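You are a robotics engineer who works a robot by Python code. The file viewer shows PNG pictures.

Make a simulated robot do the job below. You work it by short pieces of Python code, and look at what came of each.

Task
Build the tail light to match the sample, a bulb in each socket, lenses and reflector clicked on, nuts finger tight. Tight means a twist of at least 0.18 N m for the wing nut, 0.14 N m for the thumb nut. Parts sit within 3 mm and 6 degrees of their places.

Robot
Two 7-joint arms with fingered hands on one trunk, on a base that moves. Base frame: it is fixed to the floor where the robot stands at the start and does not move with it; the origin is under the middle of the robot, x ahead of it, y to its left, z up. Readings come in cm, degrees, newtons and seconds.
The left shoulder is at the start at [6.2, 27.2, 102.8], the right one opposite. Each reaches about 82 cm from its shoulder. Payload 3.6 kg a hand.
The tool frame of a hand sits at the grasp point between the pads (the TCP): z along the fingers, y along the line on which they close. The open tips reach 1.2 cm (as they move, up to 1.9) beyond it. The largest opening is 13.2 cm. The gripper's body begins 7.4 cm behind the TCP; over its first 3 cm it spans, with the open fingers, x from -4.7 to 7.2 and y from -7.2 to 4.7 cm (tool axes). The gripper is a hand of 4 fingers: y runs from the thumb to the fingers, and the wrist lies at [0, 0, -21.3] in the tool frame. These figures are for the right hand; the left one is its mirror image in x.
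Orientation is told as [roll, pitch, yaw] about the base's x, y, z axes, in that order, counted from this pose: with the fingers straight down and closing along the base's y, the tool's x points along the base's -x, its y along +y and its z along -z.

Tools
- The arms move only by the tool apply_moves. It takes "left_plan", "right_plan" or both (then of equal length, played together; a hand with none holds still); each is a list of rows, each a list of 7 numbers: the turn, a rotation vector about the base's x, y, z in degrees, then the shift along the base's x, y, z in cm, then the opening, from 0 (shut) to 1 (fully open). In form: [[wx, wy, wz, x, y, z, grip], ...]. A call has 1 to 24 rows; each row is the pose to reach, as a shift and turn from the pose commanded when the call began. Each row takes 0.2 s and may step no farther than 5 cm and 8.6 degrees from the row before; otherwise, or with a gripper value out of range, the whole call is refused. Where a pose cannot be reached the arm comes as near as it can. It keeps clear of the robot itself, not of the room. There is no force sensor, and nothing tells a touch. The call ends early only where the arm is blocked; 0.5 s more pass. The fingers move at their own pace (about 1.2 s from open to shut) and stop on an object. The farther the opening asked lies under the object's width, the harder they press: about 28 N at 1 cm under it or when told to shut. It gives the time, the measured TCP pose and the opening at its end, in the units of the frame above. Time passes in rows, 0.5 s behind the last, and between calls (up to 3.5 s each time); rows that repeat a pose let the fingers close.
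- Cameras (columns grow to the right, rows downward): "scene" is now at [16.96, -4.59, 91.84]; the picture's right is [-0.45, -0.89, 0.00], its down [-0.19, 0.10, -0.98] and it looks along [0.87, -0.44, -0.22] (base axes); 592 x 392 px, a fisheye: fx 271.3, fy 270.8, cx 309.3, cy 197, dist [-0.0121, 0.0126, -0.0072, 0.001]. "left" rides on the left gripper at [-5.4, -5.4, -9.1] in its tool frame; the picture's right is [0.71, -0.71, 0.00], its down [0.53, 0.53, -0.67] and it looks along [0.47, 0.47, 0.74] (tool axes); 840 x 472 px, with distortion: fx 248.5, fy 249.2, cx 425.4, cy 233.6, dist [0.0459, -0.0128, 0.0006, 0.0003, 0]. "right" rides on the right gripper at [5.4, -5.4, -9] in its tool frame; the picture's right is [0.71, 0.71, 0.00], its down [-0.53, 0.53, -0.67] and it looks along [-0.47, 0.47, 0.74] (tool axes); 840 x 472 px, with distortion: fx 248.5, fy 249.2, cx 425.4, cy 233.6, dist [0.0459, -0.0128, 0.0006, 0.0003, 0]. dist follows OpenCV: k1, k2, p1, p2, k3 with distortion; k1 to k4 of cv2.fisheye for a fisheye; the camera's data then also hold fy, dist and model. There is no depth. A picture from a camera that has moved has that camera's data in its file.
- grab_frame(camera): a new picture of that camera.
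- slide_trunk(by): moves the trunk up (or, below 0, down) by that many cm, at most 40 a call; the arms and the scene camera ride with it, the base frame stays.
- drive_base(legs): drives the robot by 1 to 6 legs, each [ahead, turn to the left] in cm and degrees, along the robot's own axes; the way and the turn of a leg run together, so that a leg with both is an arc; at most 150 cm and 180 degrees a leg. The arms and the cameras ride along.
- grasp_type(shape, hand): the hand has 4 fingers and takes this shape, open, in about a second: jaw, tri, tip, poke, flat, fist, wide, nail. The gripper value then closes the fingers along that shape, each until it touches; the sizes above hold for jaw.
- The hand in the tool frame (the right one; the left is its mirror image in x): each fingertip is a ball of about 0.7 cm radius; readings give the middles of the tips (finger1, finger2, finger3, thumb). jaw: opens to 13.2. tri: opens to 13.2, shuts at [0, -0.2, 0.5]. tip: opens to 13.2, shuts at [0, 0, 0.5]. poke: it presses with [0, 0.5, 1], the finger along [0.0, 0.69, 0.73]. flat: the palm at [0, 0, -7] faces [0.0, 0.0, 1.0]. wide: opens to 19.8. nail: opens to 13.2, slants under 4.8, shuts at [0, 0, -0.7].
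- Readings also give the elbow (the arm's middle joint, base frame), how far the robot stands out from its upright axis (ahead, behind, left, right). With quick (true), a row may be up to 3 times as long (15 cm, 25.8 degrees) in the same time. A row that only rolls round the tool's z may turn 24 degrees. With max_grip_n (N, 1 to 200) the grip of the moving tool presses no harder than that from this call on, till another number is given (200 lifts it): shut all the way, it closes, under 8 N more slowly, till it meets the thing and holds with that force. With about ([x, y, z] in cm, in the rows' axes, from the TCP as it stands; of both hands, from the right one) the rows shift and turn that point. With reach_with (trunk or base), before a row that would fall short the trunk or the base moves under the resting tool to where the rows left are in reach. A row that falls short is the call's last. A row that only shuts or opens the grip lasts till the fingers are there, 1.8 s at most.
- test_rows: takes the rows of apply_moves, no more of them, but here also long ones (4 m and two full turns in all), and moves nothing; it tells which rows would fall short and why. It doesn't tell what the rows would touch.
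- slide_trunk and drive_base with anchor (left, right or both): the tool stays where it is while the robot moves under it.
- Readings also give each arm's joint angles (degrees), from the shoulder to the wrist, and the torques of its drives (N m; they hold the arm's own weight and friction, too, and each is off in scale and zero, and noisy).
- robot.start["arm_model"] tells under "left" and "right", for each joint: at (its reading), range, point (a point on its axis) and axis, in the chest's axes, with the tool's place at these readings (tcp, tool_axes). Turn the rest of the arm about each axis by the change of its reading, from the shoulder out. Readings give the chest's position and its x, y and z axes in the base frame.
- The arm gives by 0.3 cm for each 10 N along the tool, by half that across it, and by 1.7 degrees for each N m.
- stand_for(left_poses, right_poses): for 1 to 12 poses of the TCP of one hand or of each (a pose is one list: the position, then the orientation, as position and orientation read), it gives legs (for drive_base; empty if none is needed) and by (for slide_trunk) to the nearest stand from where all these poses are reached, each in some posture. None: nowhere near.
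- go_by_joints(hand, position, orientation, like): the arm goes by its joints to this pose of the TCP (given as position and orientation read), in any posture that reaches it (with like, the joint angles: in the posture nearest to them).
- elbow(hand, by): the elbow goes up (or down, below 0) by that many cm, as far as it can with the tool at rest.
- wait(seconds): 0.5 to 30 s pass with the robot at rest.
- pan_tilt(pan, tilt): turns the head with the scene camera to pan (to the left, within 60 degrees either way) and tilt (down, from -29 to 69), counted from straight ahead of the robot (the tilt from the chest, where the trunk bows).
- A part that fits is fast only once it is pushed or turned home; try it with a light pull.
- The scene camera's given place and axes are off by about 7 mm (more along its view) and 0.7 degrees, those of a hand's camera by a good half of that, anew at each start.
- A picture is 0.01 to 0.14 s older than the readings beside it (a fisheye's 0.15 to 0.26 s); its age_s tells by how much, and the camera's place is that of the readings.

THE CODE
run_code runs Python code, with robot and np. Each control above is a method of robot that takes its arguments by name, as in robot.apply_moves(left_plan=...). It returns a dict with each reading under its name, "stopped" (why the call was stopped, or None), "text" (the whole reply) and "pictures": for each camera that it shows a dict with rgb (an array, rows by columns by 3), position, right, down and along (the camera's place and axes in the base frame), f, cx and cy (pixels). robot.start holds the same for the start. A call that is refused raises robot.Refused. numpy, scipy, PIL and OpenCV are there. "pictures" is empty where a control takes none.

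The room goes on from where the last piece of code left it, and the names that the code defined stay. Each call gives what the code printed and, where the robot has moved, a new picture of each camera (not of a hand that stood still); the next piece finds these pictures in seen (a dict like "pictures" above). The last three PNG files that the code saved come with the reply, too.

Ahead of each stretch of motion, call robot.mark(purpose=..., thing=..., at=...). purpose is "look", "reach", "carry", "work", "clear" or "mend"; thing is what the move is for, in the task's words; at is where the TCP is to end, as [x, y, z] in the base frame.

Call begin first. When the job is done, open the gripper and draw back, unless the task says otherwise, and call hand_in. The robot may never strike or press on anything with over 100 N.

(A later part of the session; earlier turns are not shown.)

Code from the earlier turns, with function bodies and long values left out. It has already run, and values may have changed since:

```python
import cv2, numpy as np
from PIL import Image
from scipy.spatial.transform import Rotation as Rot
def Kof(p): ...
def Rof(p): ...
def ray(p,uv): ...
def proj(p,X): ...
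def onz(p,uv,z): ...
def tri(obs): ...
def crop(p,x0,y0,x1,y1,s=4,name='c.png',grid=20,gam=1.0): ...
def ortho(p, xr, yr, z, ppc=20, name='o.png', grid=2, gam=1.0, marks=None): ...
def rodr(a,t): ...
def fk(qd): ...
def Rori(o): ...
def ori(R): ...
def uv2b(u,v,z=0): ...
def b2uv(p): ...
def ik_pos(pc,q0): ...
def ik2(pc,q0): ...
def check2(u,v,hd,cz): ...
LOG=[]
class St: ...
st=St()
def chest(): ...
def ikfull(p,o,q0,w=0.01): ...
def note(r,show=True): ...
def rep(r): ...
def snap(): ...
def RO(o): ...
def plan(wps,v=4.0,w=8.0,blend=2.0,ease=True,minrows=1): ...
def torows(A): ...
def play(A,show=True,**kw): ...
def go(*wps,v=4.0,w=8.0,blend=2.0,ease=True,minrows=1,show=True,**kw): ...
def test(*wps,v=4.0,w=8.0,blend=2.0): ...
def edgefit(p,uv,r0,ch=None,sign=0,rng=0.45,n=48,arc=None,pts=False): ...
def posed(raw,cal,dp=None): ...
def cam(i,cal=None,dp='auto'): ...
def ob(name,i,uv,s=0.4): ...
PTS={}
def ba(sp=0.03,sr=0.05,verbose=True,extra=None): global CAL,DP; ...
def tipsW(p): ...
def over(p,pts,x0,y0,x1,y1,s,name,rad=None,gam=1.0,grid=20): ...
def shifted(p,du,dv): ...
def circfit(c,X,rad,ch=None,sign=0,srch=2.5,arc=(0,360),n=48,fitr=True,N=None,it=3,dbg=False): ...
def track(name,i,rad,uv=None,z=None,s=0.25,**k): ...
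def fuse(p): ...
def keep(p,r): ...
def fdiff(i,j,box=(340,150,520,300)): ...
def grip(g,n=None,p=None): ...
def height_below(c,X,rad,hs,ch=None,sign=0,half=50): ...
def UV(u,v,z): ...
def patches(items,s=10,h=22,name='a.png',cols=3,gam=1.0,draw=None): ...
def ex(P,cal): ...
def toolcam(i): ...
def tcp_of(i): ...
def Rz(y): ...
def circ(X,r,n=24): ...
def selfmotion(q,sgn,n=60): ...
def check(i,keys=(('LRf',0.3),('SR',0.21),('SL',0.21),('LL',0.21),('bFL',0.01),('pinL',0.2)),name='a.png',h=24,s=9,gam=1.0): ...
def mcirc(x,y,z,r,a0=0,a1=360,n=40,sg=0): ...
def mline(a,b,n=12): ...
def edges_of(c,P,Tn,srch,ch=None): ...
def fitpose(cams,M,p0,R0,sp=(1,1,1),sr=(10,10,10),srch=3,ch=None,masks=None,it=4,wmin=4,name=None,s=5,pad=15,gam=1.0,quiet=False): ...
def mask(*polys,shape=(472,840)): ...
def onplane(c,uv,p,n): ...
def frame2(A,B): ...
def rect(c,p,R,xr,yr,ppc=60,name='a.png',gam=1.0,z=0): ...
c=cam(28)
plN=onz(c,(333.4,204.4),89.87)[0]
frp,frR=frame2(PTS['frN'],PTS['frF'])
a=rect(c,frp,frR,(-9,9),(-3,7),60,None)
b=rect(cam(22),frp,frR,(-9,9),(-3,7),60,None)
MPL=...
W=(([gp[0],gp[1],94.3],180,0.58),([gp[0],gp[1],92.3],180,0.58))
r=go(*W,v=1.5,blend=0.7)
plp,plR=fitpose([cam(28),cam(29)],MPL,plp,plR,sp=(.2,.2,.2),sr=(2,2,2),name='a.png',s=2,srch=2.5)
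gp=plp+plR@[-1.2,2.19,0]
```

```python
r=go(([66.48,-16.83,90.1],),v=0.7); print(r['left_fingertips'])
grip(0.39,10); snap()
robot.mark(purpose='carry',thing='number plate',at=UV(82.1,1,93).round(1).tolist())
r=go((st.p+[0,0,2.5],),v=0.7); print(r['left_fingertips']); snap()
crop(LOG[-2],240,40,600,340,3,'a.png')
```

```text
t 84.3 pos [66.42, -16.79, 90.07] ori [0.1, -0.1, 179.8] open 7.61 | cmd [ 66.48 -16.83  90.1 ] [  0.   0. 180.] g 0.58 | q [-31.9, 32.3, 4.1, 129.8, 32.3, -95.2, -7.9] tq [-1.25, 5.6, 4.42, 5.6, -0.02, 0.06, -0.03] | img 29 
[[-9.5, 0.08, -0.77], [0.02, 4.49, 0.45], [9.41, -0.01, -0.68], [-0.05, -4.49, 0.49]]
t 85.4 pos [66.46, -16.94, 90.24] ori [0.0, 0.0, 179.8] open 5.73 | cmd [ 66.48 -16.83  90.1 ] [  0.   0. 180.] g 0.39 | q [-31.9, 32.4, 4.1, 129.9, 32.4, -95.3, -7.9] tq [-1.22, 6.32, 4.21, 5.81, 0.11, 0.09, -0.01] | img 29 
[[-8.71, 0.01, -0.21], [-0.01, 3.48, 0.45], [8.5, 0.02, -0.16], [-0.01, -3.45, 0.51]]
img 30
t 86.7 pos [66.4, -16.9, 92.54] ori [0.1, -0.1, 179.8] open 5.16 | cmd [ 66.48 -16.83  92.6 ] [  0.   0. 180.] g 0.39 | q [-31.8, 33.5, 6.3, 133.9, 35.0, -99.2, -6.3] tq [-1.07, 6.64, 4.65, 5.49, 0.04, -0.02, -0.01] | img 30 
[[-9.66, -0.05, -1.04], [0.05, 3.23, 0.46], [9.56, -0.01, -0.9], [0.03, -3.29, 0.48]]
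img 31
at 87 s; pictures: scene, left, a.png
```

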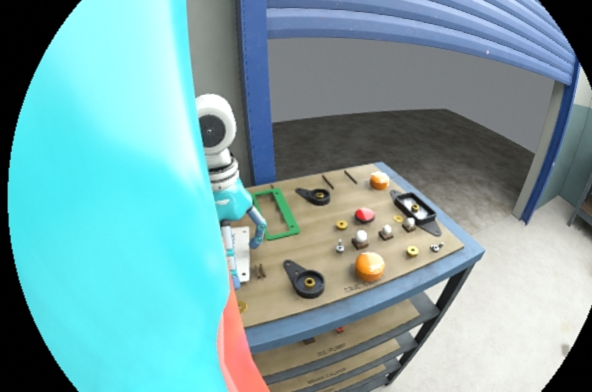

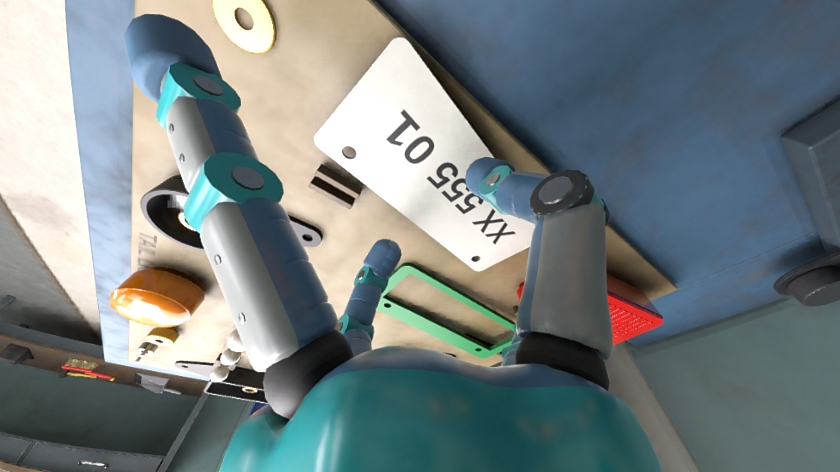

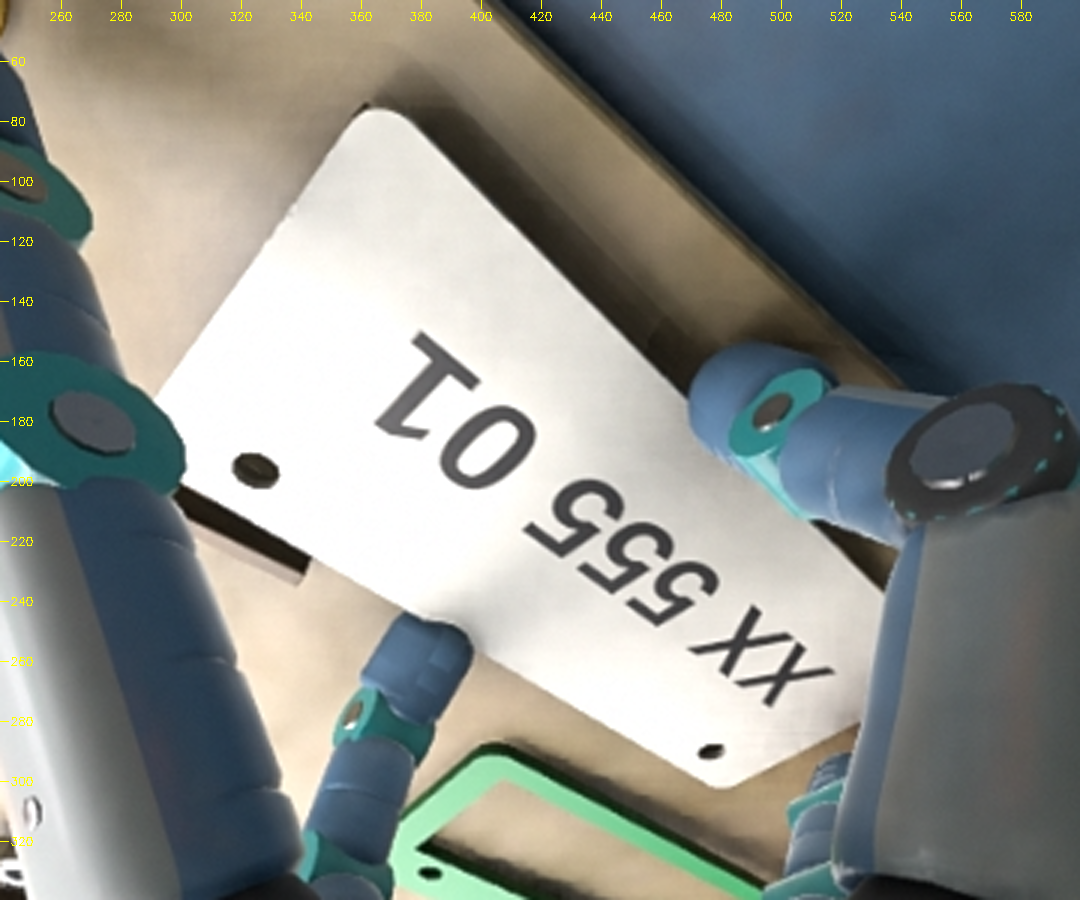

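```python
def eul(R): return Rot.from_matrix(R).as_euler('xyz',degrees=True).round(1)
def twohole(c,uvA,uvB,L,zA):
    A=onz(c,uvA,zA)[0]; zs=np.arange(zA-2,zA+2,.01); B=min((onz(c,uvB,z)[0] for z in zs),key=lambda b:abs(np.linalg.norm(b-A)-L)); return frame2(A,B)
for i,a,b in((30,(325,196.3),(476.7,290)),(31,(349,152.5),(476,259))):
    c=cam(i); p_,R_=frame2(onz(c,a,89.8)[0],onz(c,b,89.1)[0])
    p_,R_=fitpose(c,MPL,p_,R_,sp=(1,1,1),sr=(10,10,10),name='ab'[i-30]+'.png',s=3,srch=8,it=7); print(eul(R_), 'edges',(p_+np.array([[-1.2,-.92,0],[-1.2,5.29,0],[-7.4,-.92,0],[-7.4,5.29,0],[7.4,-.92,0],[7.4,5.29,0]])@R_.T).round(2).tolist())
plp,plR=p_,R_
ortho(cam(31),(56,80),(-26,-8),89.3,45,'c.png',1)
```

```text
fit p [67.621, -19.04, 89.63] dp [-0.08  0.13  0.18] drot [-1.6  0.5 -0.2] sd [0.01 0.01 0.01 0.32 0.12 0.1 ] n 120 inl 0.93
[-1.6  3.9 -0.3] edges [[66.42, -19.95, 89.74], [66.44, -13.75, 89.56], [60.23, -19.92, 90.15], [60.26, -13.71, 89.98], [75.0, -20.0, 89.16], [75.02, -13.8, 88.98]]
fit p [67.384, -18.169, 89.554] dp [-0.08  0.07  0.1 ] drot [-0.   0.7 -0.3] sd [0.01 0.01 0.01 0.39 0.11 0.08] n 121 inl 0.95
[-0.1  4.1 -3.8] edges [[66.13, -19.01, 89.64], [66.54, -12.81, 89.63], [59.96, -18.6, 90.09], [60.37, -12.41, 90.08], [74.69, -19.57, 89.02], [75.1, -13.38, 89.01]]
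at 87 s; pictures: a.png, b.png, c.png
```

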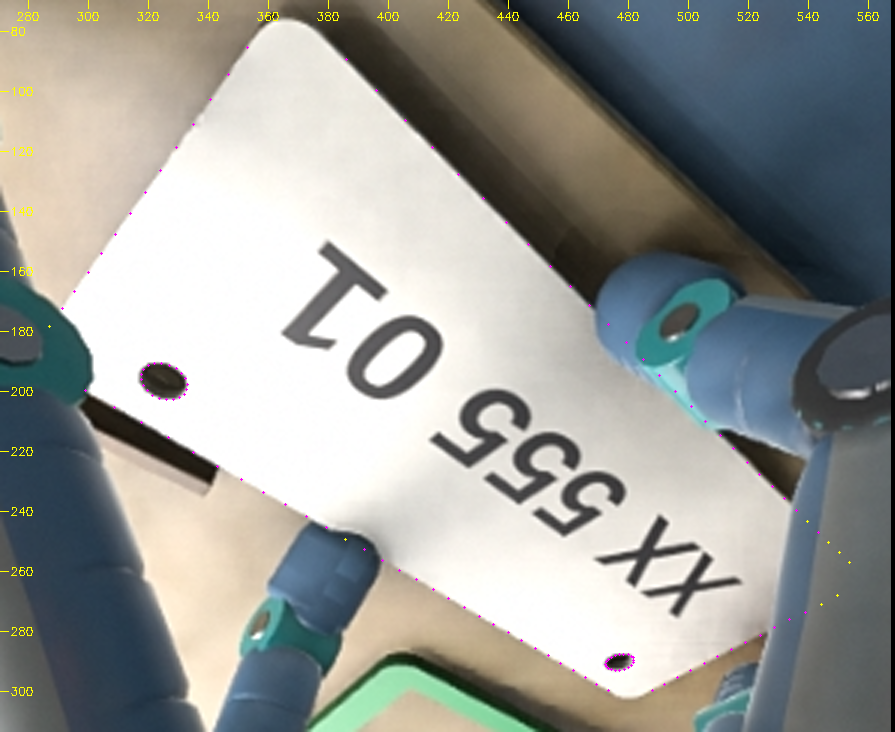

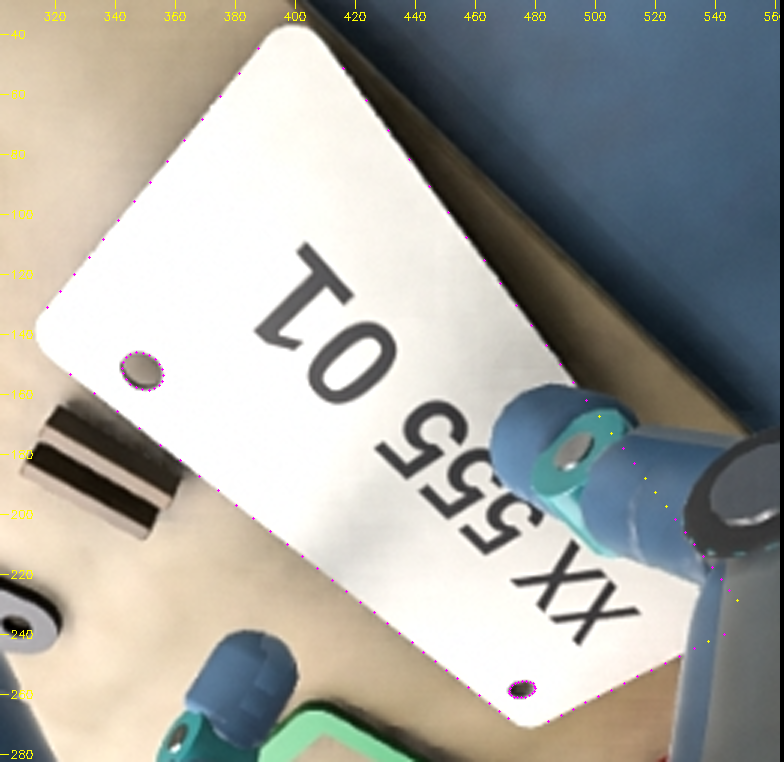

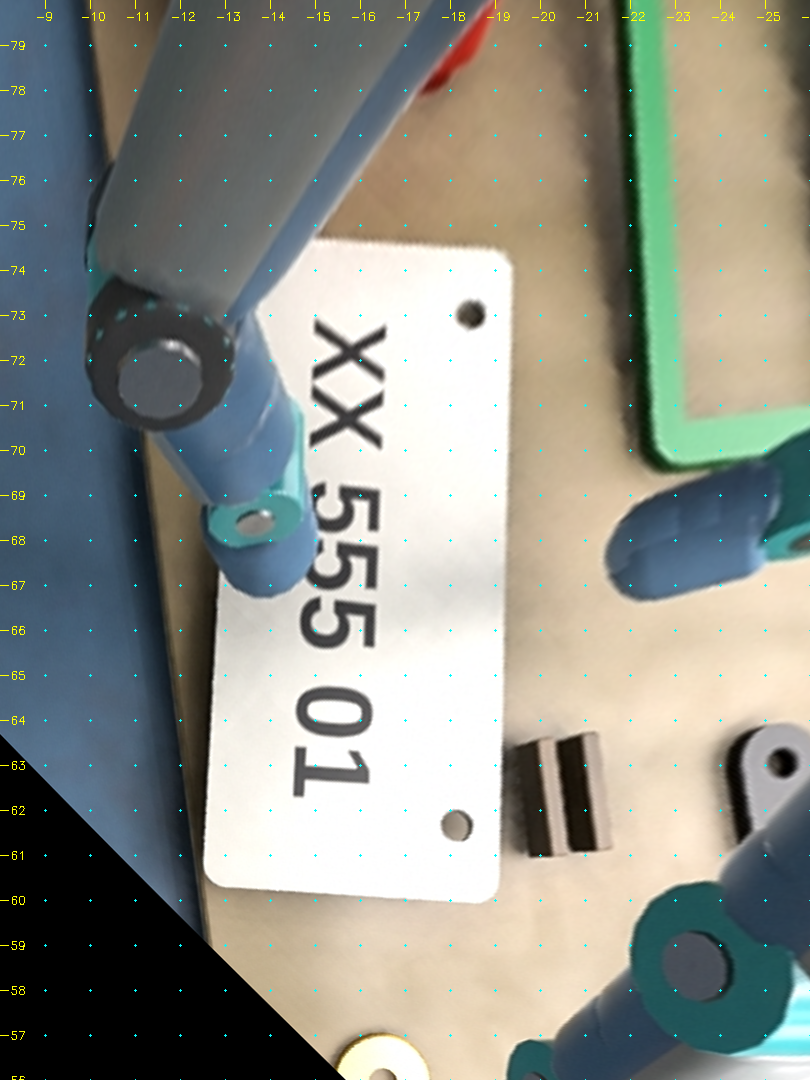

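```python
gp=plp+plR@[-2.3,2.19,0]; print(gp)
robot.mark(purpose='mend',thing='number plate',at=[gp[0],gp[1],90.1])
r=go(([gp[0],gp[1],92.0],176.2,0.56),v=0.5,show=False)
r=go(([gp[0],gp[1],90.04],),v=0.6); print(r['left_fingertips']); snap()
crop(LOG[-1],240,40,600,340,3,'a.png')
c=cam(-1); p_,R_=fitpose(c,MPL,plp,plR,sp=(.3,.3,.3),sr=(2,2,2),srch=4); print(eul(R_))
tc=toolcam(-1); T_,Rt=tcp_of(-1); print((( p_+np.array([[-2.3,-.92,0],[-2.3,5.29,0]])@R_.T)-T_)@Rt)
```

```text
[ 65.24 -15.83  89.72]
t 89.6 pos [65.24, -15.85, 90.16] ori [0.1, -0.1, 176.2] open 7.29 | cmd [ 65.24 -15.83  90.04] [  0.    0.  176.2] g 0.56 | q [-34.5, 33.1, 2.2, 131.9, 31.4, -93.6, -9.6] tq [-2.01, 5.56, 4.3, 5.02, 0.12, 0.13, -0.09] | img 31 
[[-9.66, -0.05, -1.04], [0.01, 4.31, 0.55], [9.56, -0.01, -0.9], [-0.07, -4.31, 0.47]]
img 32
fit p [67.421, -18.149, 89.541] dp [ 0.04  0.02 -0.01] drot [-0.4 -0.2  0.1] sd [0.01 0.01 0.02 0.34 0.1  0.09] n 120 inl 0.98
[-0.5  3.9 -3.7]
[[ 0.05  3.09  0.41]
 [ 0.04 -3.12  0.45]]
at 90 s; pictures: scene, left, a.png
```

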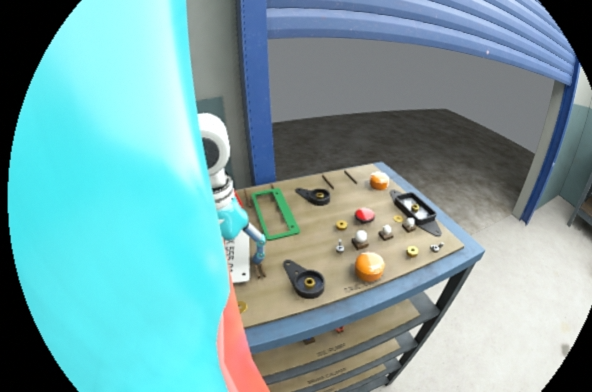

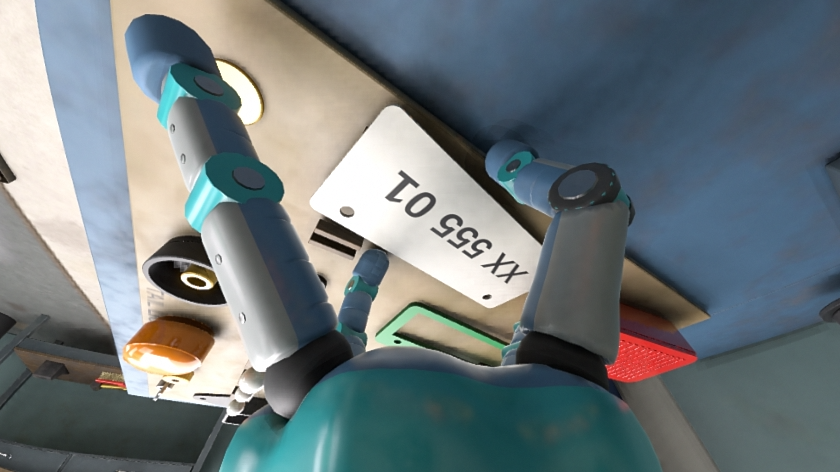

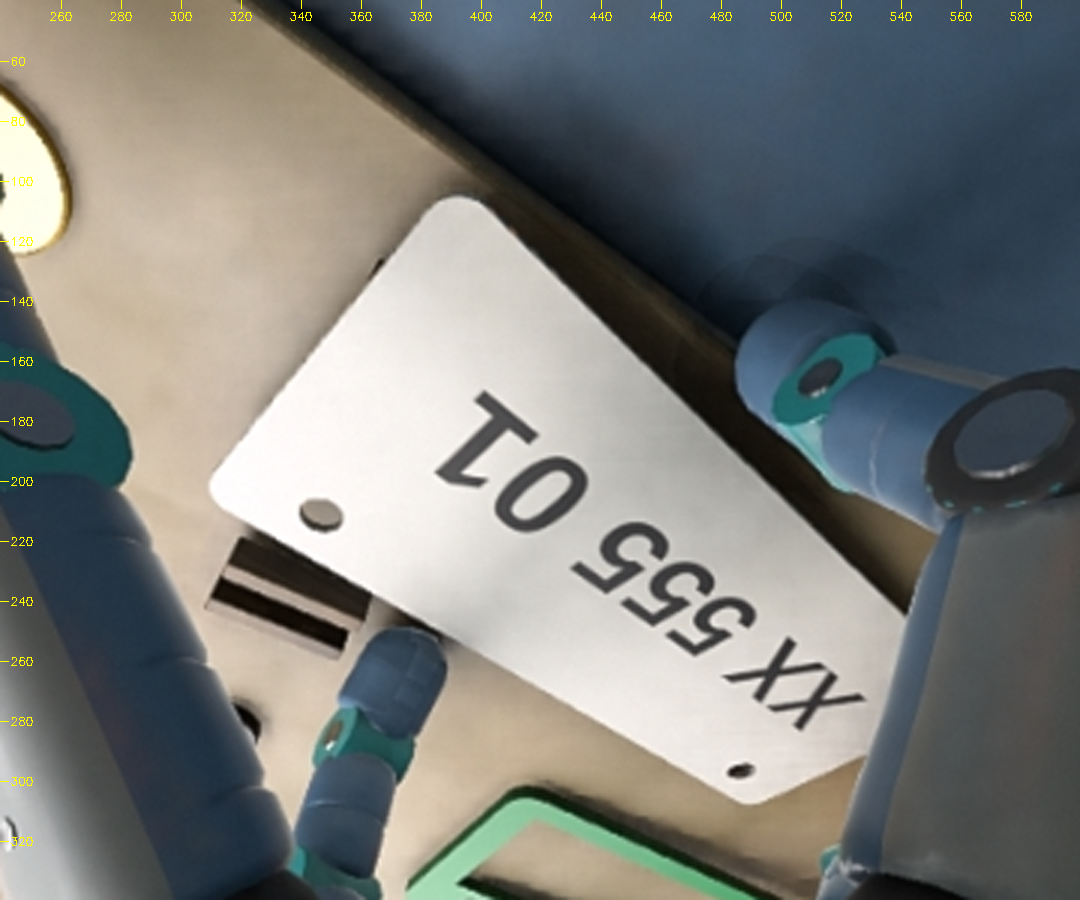

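```python
def inhand(M,p0,R0,i=-1,**k):
    tc=toolcam(i); k.setdefault('sp',(.5,.5,.5)); k.setdefault('sr',(5,5,5)); k.setdefault('srch',4); return fitpose(tc,M,p0,R0,**k)
hp=Rt.T@(p_-T_); hR=Rt.T@R_
grip(0.43,4); snap(); hp,hR=inhand(MPL,hp,hR); print((hp+np.array([[-2.3,-.92,0],[-2.3,5.29,0]])@hR.T))
r=go((st.p+[0,0,1.0],),v=0.35); print(r['left_fingertips']); snap(); hp,hR=inhand(MPL,hp,hR,srch=6,it=6,name='a.png',s=3); print((hp+np.array([[-2.3,-.92,0],[-2.3,5.29,0]])@hR.T), eul(Rz(0)@hR))
```

```text
t 90.9 pos [65.29, -15.87, 90.15] ori [0.2, 0.0, 176.3] open 5.81 | cmd [ 65.24 -15.83  90.04] [  0.    0.  176.2] g 0.43 | q [-34.5, 33.1, 2.3, 131.9, 31.5, -93.4, -9.6] tq [-2.49, 5.76, 4.08, 5.09, 0.0, -0.21, -0.03] | img 32 
[[-8.9, -0.03, -0.29], [-0.04, 3.7, 0.49], [8.8, 0.03, -0.25], [-0.07, -3.54, 0.53]]
img 33
fit p [2.327, 2.201, 0.554] dp [-0.02  0.04 -0.01] drot [ 0.2 -0.  -0.3] sd [0.01 0.01 0.02 0.37 0.12 0.1 ] n 113 inl 0.98
[[ 0.04  3.14  0.39]
 [-0.   -3.07  0.41]]
t 92.2 pos [65.33, -15.82, 91.19] ori [0.1, -0.1, 176.3] open 5.8 | cmd [ 65.24 -15.83  91.04] [  0.    0.  176.2] g 0.43 | q [-34.5, 33.6, 3.1, 133.6, 32.5, -95.2, -8.9] tq [-1.6, 5.52, 4.1, 6.06, -0.09, -0.05, 0.0] | img 33 
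[[-8.69, 0.01, -0.08], [-0.04, 3.7, 0.49], [8.87, -0.05, -0.27], [-0.07, -3.54, 0.53]]
img 34
fit p [2.292, 2.003, 0.586] dp [-0.04 -0.2   0.03] drot [ 3.6 -5.  -0.1] sd [0.01 0.02 0.02 0.37 0.12 0.12] n 94 inl 0.85
[[ 0.02  2.96  0.29]
 [-0.01 -3.24 -0.09]] [   3.5    8.9 -179.1]
at 92 s; pictures: scene, left, a.png
```

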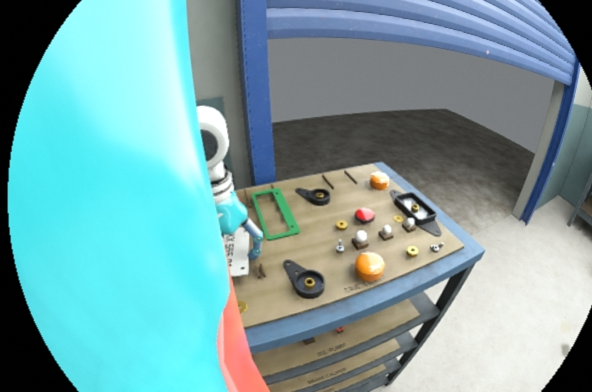

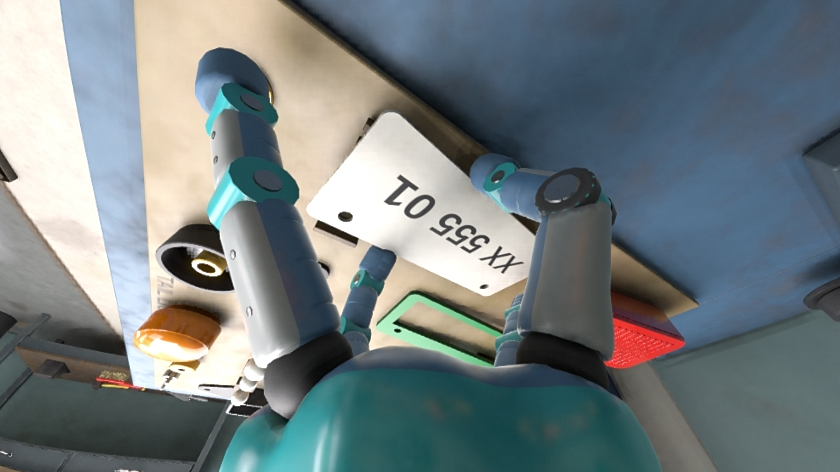

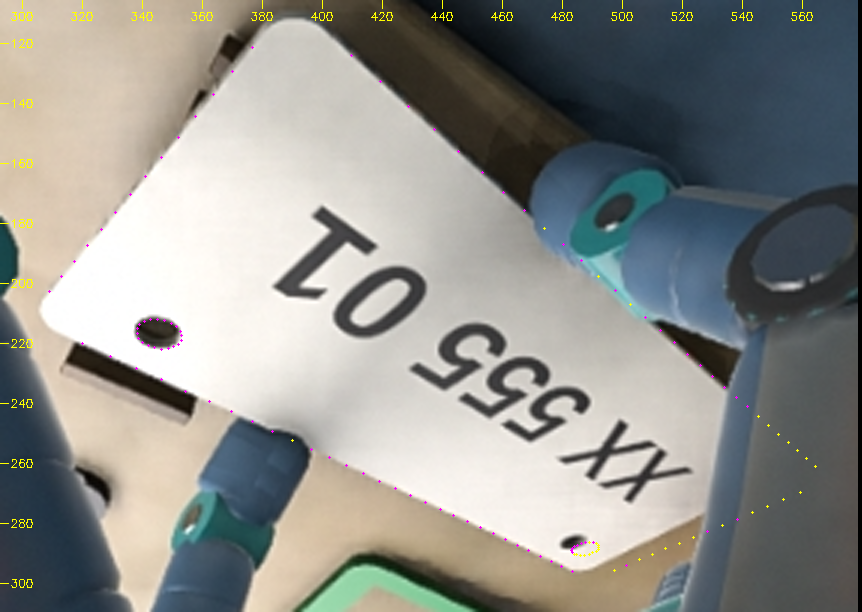

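```python
a=ortho(cam(34),(57,67),(-23,-11),89.66,50,None,1,gam=0.7); b=ortho(cam(31),(57,67),(-23,-11),89.66,50,None,1,gam=0.7)
c_=ortho(cam(30),(57,67),(-23,-11),89.66,50,None,1,gam=0.7); d_=ortho(cam(32),(57,67),(-23,-11),89.66,50,None,1,gam=0.7)
Image.fromarray(np.vstack([np.hstack([a,b]),np.hstack([c_,d_])])).save('a.png')
T_,Rt=tcp_of(34); c=cam(34)
p_,R_=frame2(onz(c,(345.3,216.5),91.3)[0],onz(c,(483.5,286.3),89.25)[0]); p_,R_=fitpose(c,MPL,p_,R_,sp=(1,1,1),sr=(10,10,10),srch=4,it=6,name='b.png',s=3); print(eul(R_),(p_+np.array([[-2.3,-.92,0],[-2.3,5.29,0]])@R_.T-T_)@Rt)
```

```text
fit p [67.438, -18.183, 90.271] dp [-0.01  0.01 -0.  ] drot [ 0.  -0.4  0.5] sd [0.01 0.01 0.02 0.3  0.09 0.11] n 118 inl 0.95
[ 0.1  9.7 -3.4] [[ 0.05  3.13  0.45]
 [ 0.01 -3.08  0.44]]
at 92 s; pictures: a.png, b.png
```

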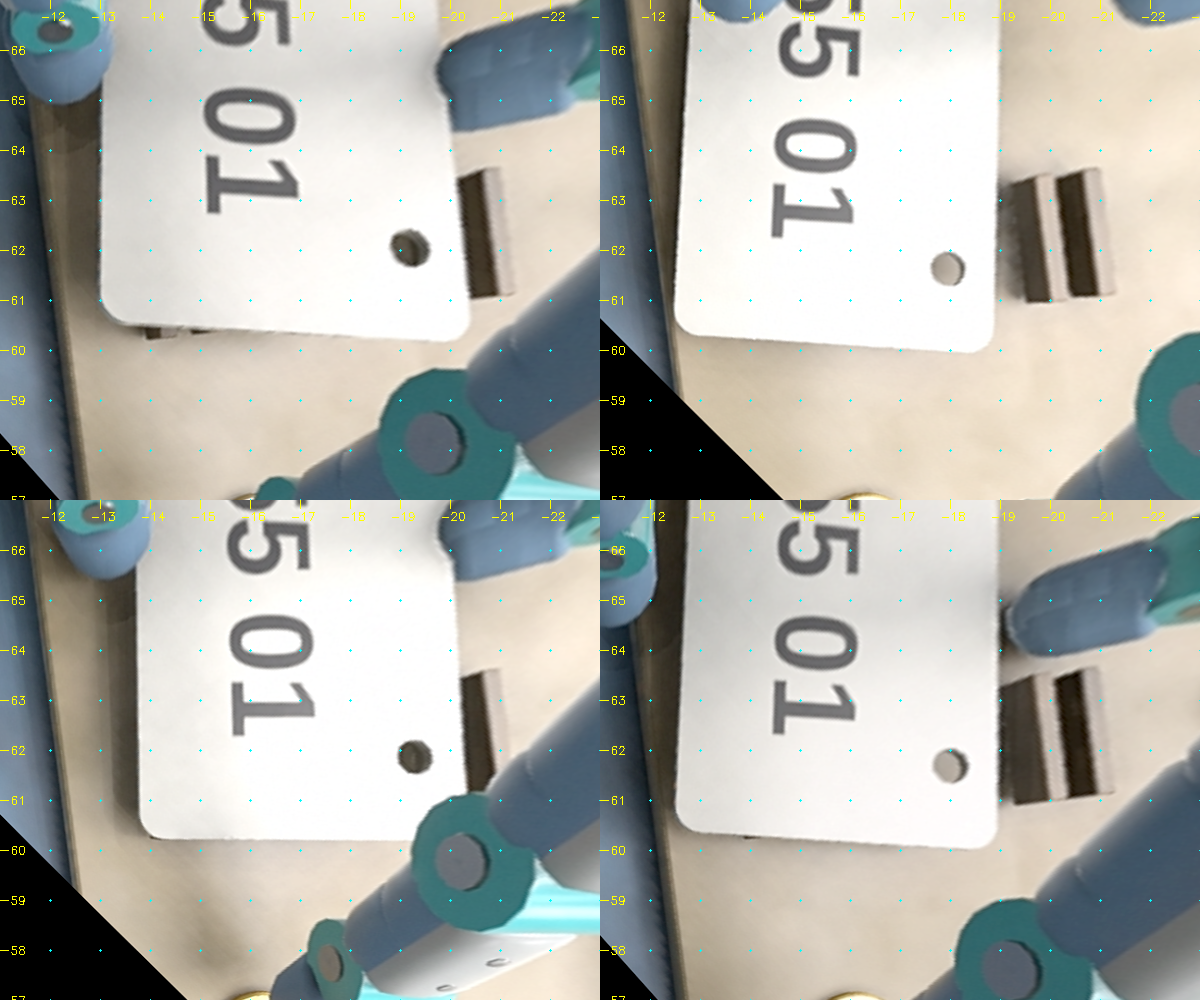

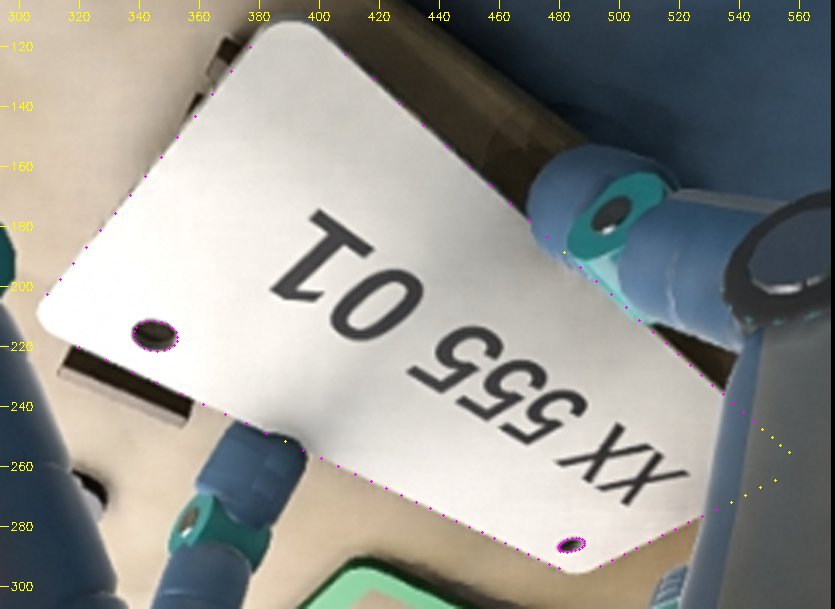

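```python
t=UV(56.55,-25.73,0); robot.mark(purpose='mend',thing='number plate',at=[t[0],t[1],90.4])
W=(([t[0],t[1],91.15],187.3),([t[0],t[1],90.4],187.3)); test(*W,v=1,w=2,blend=0.3)
r=go(*W,v=0.9,w=2,blend=0.3); print(r['left_fingertips']); snap()
```

```text
8 every row is in reach
left fingertips at the last pose, as now bent (base frame): [[51.0, -19.0, 90.5], [60.0, -21.5, 89.9], [68.2, -16.8, 90.7], [59.1, -14.4, 89.9]]
t 94.3 pos [59.54, -17.8, 90.58] ori [0.0, 0.1, -172.8] open 5.8 | cmd [ 59.49 -17.92  90.4 ] [  0.    0.  187.3] g 0.43 | q [-31.7, 24.5, -5.7, 136.7, 20.4, -100.9, 4.1] tq [-2.07, 3.69, 2.89, 6.24, 0.0, 0.11, -0.11] | img 34 
[[-8.49, -0.03, -0.12], [-0.04, 3.7, 0.49], [8.58, 0.05, -0.12], [-0.07, -3.54, 0.53]]
img 35
at 94 s; pictures: scene, left
```

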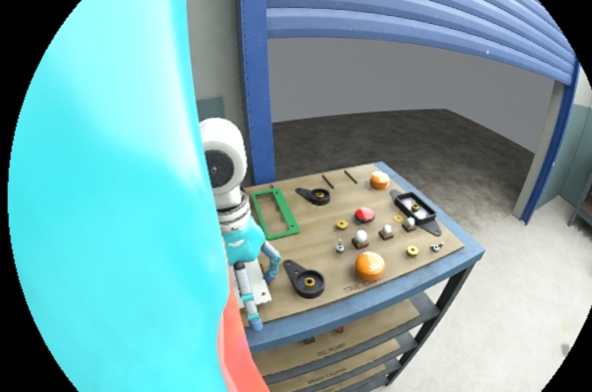

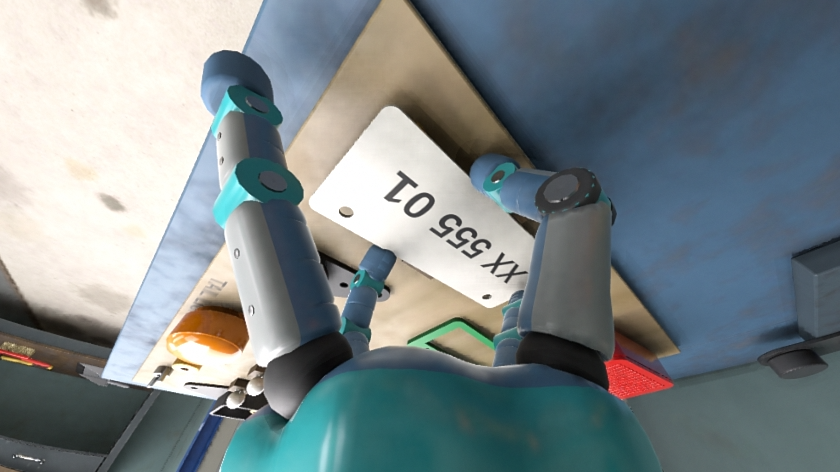

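```python
c=cam(-1); T_,Rt=tcp_of(35)
p_,R_=frame2(onz(c,(346,212),90.35)[0],onz(c,(487,297),89.5)[0]); p_,R_=fitpose(c,MPL,p_,R_,sp=(1,1,1),sr=(10,10,10),srch=4,it=6); print(eul(R_),b2uv(p_+R_@[0,2.19,0]))
r=go((st.p+[0,0,-0.1],),show=False); grip(0.56); snap()
c=cam(-1); crop(c,240,40,600,340,3,'a.png')
```

```text
fit p [62.078, -19.784, 89.968] dp [-0.11  0.04  0.04] drot [-0.4 -0.4  0.4] sd [0.01 0.01 0.02 0.41 0.16 0.11] n 113 inl 0.96
[-0.5  3.8  7.5] [ 58.87 -25.73  89.95]
t 96.3 pos [59.39, -17.87, 90.27] ori [0.0, 0.1, -172.8] open 7.34 | cmd [ 59.49 -17.92  90.3 ] [  0.    0.  187.3] g 0.56 | q [-31.7, 24.5, -5.8, 136.4, 20.4, -100.6, 4.1] tq [-1.7, 4.08, 2.95, 6.13, 0.02, 0.03, -0.03] | img 35 
[[-9.43, 0.02, -0.72], [0.03, 4.39, 0.48], [9.4, -0.02, -0.76], [-0.02, -4.29, 0.5]]
img 36
at 96 s; pictures: scene, left, a.png
```

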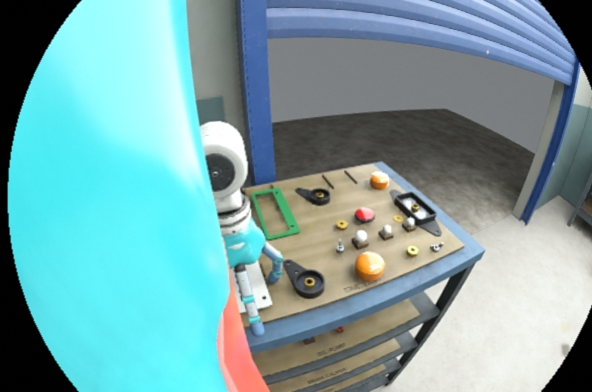

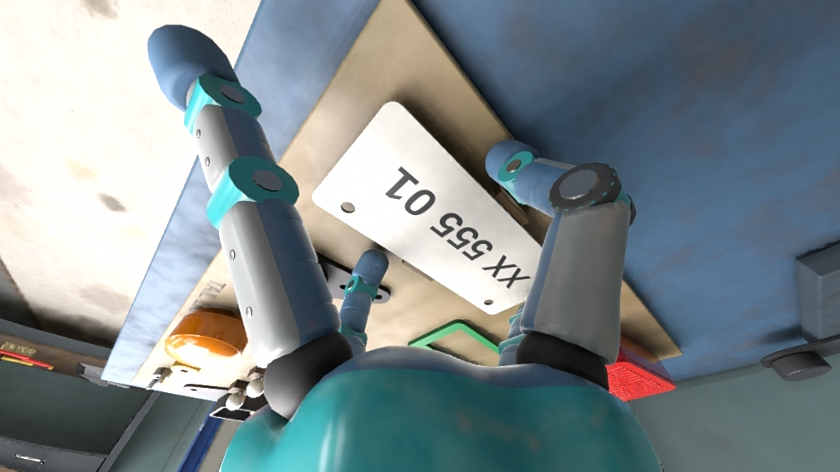

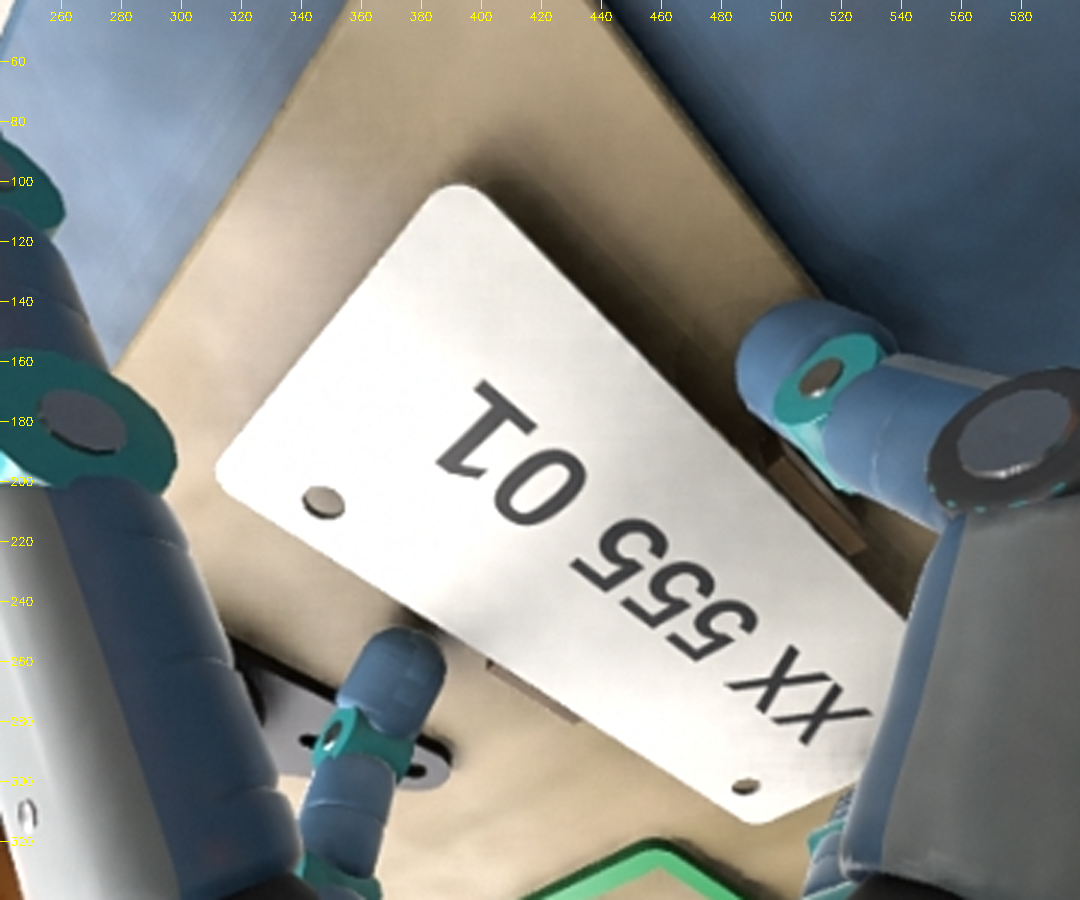

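```python
c=cam(36); p_,R_=frame2(onz(c,(347.5,207),89.83)[0],onz(c,(488.3,301.7),89.83)[0]); plp,plR=fitpose(c,MPL,p_,R_,sp=(1,1,.1),sr=(1,1,10),srch=4,it=6); gp=plp+plR@[0,2.19,0]; print(eul(plR),gp,b2uv(gp))
yw=225+eul(plR)[2]
robot.mark(purpose='reach',thing='number plate',at=[gp[0],gp[1],90.3])
W=((st.p+[0,0,2.0],),([gp[0],gp[1],93],yw)); test(*W,v=1.5,blend=0.5)
r=go(*W,v=1.5,blend=0.5)
r=robot.grasp_type(shape='jaw',hand='left'); st.g=1.0; note(r,False)
r=go(([gp[0],gp[1],91.6],None,0.8),v=0.4); print(r['left_fingertips']); snap()
```

```text
fit p [61.998, -19.761, 89.814] dp [ 0.03 -0.01 -0.02] drot [-0.5 -0.  -0. ] sd [0.01 0.01 0.02 0.34 0.15 0.08] n 117 inl 0.99
[-0.5  0.1  7.3] [ 61.72 -17.59  89.79] [ 58.81 -25.7   89.79]
8 every row is in reach
left fingertips at the last pose, as now bent (base frame): [[56.0, -25.0, 93.7], [65.2, -20.2, 92.5], [67.5, -10.1, 93.7], [58.3, -14.9, 92.5]]
t 98.3 pos [61.72, -17.56, 93.01] ori [-0.2, -0.3, -127.7] open 7.35 | cmd [ 61.72 -17.59  93.  ] [  0.    0.  232.3] g 0.56 | q [-29.8, 10.2, 8.7, 139.5, 16.8, -111.4, 31.0] tq [-1.97, 2.34, 2.63, 5.79, -0.04, 0.02, 0.01] | img 36 
t 100.7 pos [61.68, -17.56, 91.58] ori [-0.2, -0.3, -127.7] open 10.81 | cmd [ 61.72 -17.59  91.6 ] [  0.    0.  232.3] g 0.8 | q [-30.6, 9.9, 7.6, 137.0, 15.8, -108.2, 30.4] tq [-1.85, 2.4, 2.41, 6.39, 0.04, 0.05, -0.02] | img 36 
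[[-5.89, 0.0, 0.48], [0.08, 5.78, 0.48], [5.97, 0.01, 0.6], [0.02, -6.12, 0.58]]
img 37
at 101 s; pictures: scene, left
```

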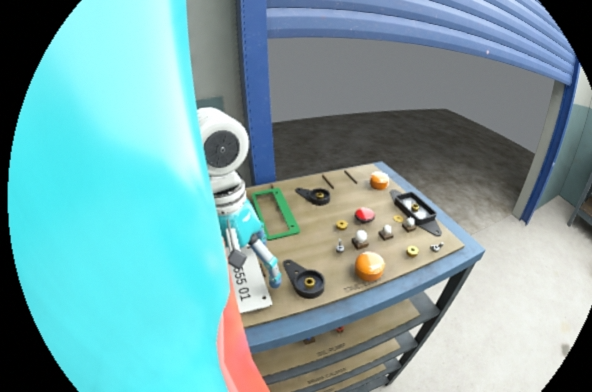

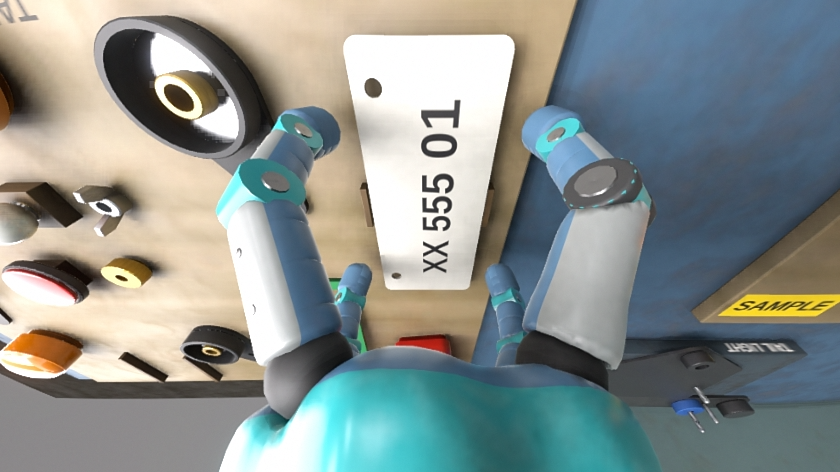

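```python
T_,Rt=tcp_of(37); hp,hR=inhand(MPL,Rt.T@(plp-T_),Rt.T@plR); ctr=hp+hR@[0,2.19,0]; print(ctr, eul(Rz(0)@hR))
d=Rt@(ctr-[0,0,0.41]); print(d)
r=go((st.p+d,),v=0.5); print(r['left_fingertips'])
grip(0.665,6); snap(); hp,hR=inhand(MPL,hp-ctr+[0,0,.41],hR); print(hp+hR@[0,2.19,0], eul(Rz(0)@hR))
```

```text
fit p [-1.558, 1.675, 1.783] dp [-0.04  0.07  0.  ] drot [ 0.6  0.7 -0.1] sd [0.   0.   0.01 0.2  0.23 0.04] n 128 inl 0.97
[-0.01  0.12  1.77] [  0.5  -0.4 135.1]
[ 0.08 -0.09 -1.36]
t 102.0 pos [61.85, -17.56, 90.18] ori [-0.2, -0.3, -127.7] open 10.33 | cmd [ 61.8  -17.68  90.24] [  0.    0.  232.3] g 0.8 | q [-31.0, 9.7, 7.0, 134.5, 15.0, -105.2, 29.9] tq [-1.21, 2.21, 2.23, 6.42, 0.06, 0.0, -0.04] | img 37 
[[-5.87, 0.03, 0.55], [0.02, 5.97, 0.57], [6.03, -0.04, 0.42], [0.0, -6.04, 0.54]]
t 103.5 pos [61.73, -17.7, 90.23] ori [-0.2, -0.3, -127.7] open 8.76 | cmd [ 61.8  -17.68  90.24] [  0.    0.  232.3] g 0.665 | q [-30.9, 9.7, 7.0, 134.5, 15.1, -105.4, 29.9] tq [-1.47, 2.89, 2.22, 6.15, 0.04, 0.0, -0.03] | img 37 
[[-4.87, -0.02, 0.52], [-0.02, 4.96, 0.56], [5.1, 0.04, 0.5], [0.01, -5.19, 0.62]]
img 38
fit p [-1.586, 1.485, 0.432] dp [-0.04 -0.07  0.  ] drot [-0.3 -0.   0.4] sd [0.   0.   0.01 0.17 0.21 0.04] n 127 inl 0.88
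[-0.03 -0.05  0.42] [  0.2  -0.6 134.6]
at 104 s; pictures: scene, left
```

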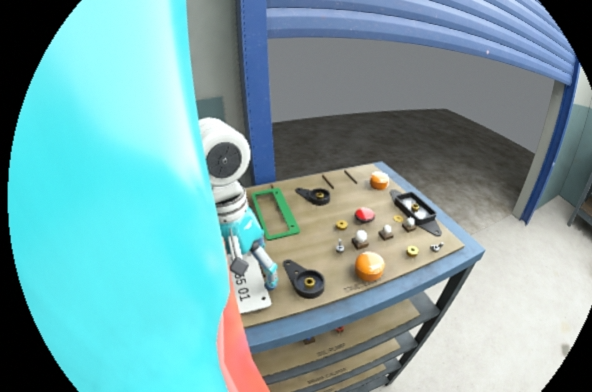

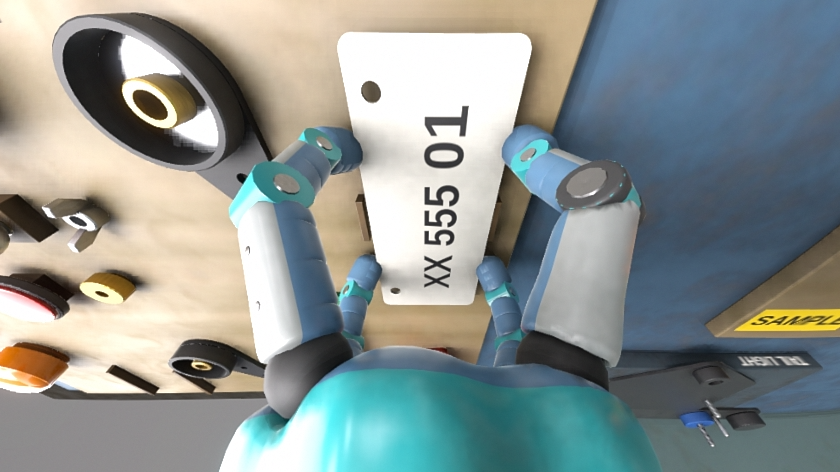

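```python
robot.mark(purpose='carry',thing='number plate',at=UV(82.1,-0.2,93).round(1).tolist())
r=go((st.p+[0.5,0,2.0],),v=0.6); print(r['left_fingertips']); snap(); hp,hR=inhand(MPL,hp,hR); print(hp+hR@[0,2.19,0], eul(Rz(0)@hR))
W=(([66,-16.5,94],240),([72,-9,96],270),(UV(81,-2,96),315),(UV(82.1,-0.2,94.3),322.7)); test(*W,v=3,w=6,blend=3)
```

```text
t 105.0 pos [62.29, -17.68, 92.32] ori [-0.2, -0.3, -127.7] open 8.91 | cmd [ 62.3  -17.68  92.24] [  0.    0.  232.3] g 0.665 | q [-29.6, 10.6, 9.1, 137.6, 17.0, -109.9, 30.4] tq [-1.03, 3.48, 2.57, 6.1, 0.04, 0.03, -0.06] | img 38 
[[-5.09, 0.03, 0.55], [-0.04, 5.03, 0.53], [5.17, 0.0, 0.49], [0.03, -5.37, 0.52]]
img 39
fit p [-1.579, 1.468, 0.505] dp [ 0.01 -0.02  0.07] drot [-0.3  0.6  0.1] sd [0.   0.   0.01 0.17 0.21 0.04] n 123 inl 0.91
[-0.02 -0.07  0.49] [  0.5  -1.2 134.5]
17 every row is in reach
left fingertips at the last pose, as now bent (base frame): [[85.5, 7.8, 93.7], [84.4, 14.8, 93.8], [77.3, 14.0, 93.8], [78.1, 6.6, 93.8]]
at 105 s; pictures: scene, left
```

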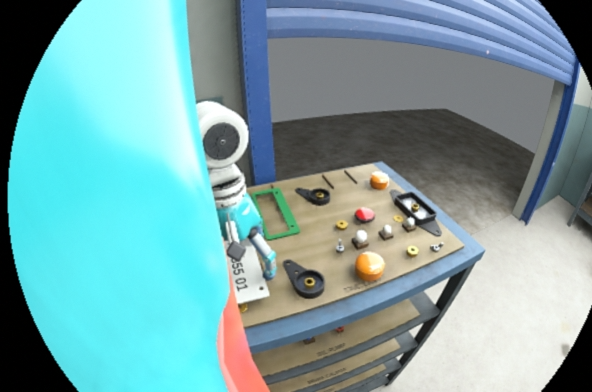

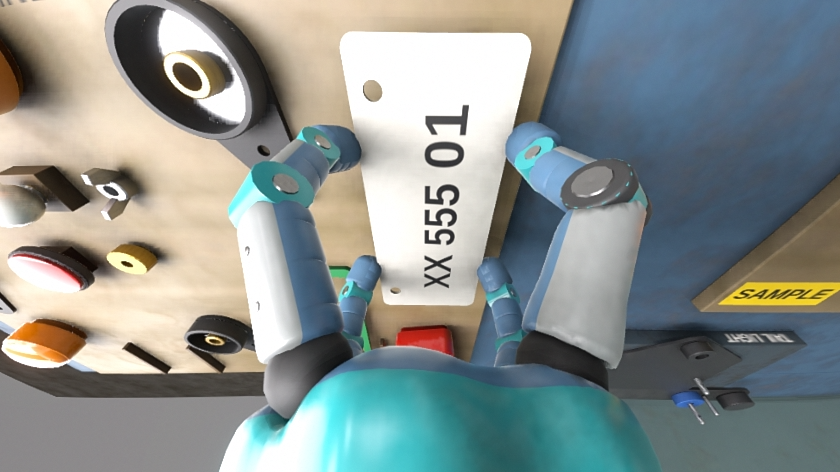

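```python
r=go(*W,v=3,w=6,blend=3); print(r['left_fingertips']); snap(); hp,hR=inhand(MPL,hp,hR); print(hp+hR@[0,2.19,0], eul(Rz(0)@hR))
check(-1,(('SR',0.21),('SRf',0.3),('SLf',0.3),('LR',0.21),('LL',0.21),('pinR',0.2)))
```

```text
t 108.9 pos [81.39, 10.82, 94.34] ori [-0.2, 0.1, -37.3] open 8.76 | cmd [81.39 10.8  94.3 ] [  0.    0.  322.7] g 0.665 | q [-46.8, 20.5, 58.0, 105.7, 50.6, -95.1, 72.1] tq [-6.25, 7.48, 6.63, 4.74, -0.05, 0.15, -0.03] | img 39 
[[-4.96, 0.1, 0.52], [-0.01, 5.13, 0.5], [5.05, 0.03, 0.54], [0.0, -5.11, 0.44]]
img 40
fit p [-1.576, 1.31, 0.085] dp [ 0.   -0.16 -0.42] drot [-1.4 -7.4  0.7] sd [0.01 0.01 0.03 0.36 0.54 0.11] n 42 inl 0.88
[-0.01 -0.2   0.31] [ -5.8   3.  133.7]
{'SR': [377.4, 81.6], 'SRf': [382.0, 74.2], 'SLf': [399.3, 250.3], 'LR': [178.2, 6.0], 'LL': [322.7, 300.7], 'pinR': [149.9, -111.5]}
at 109 s; pictures: scene, left, a.png
```

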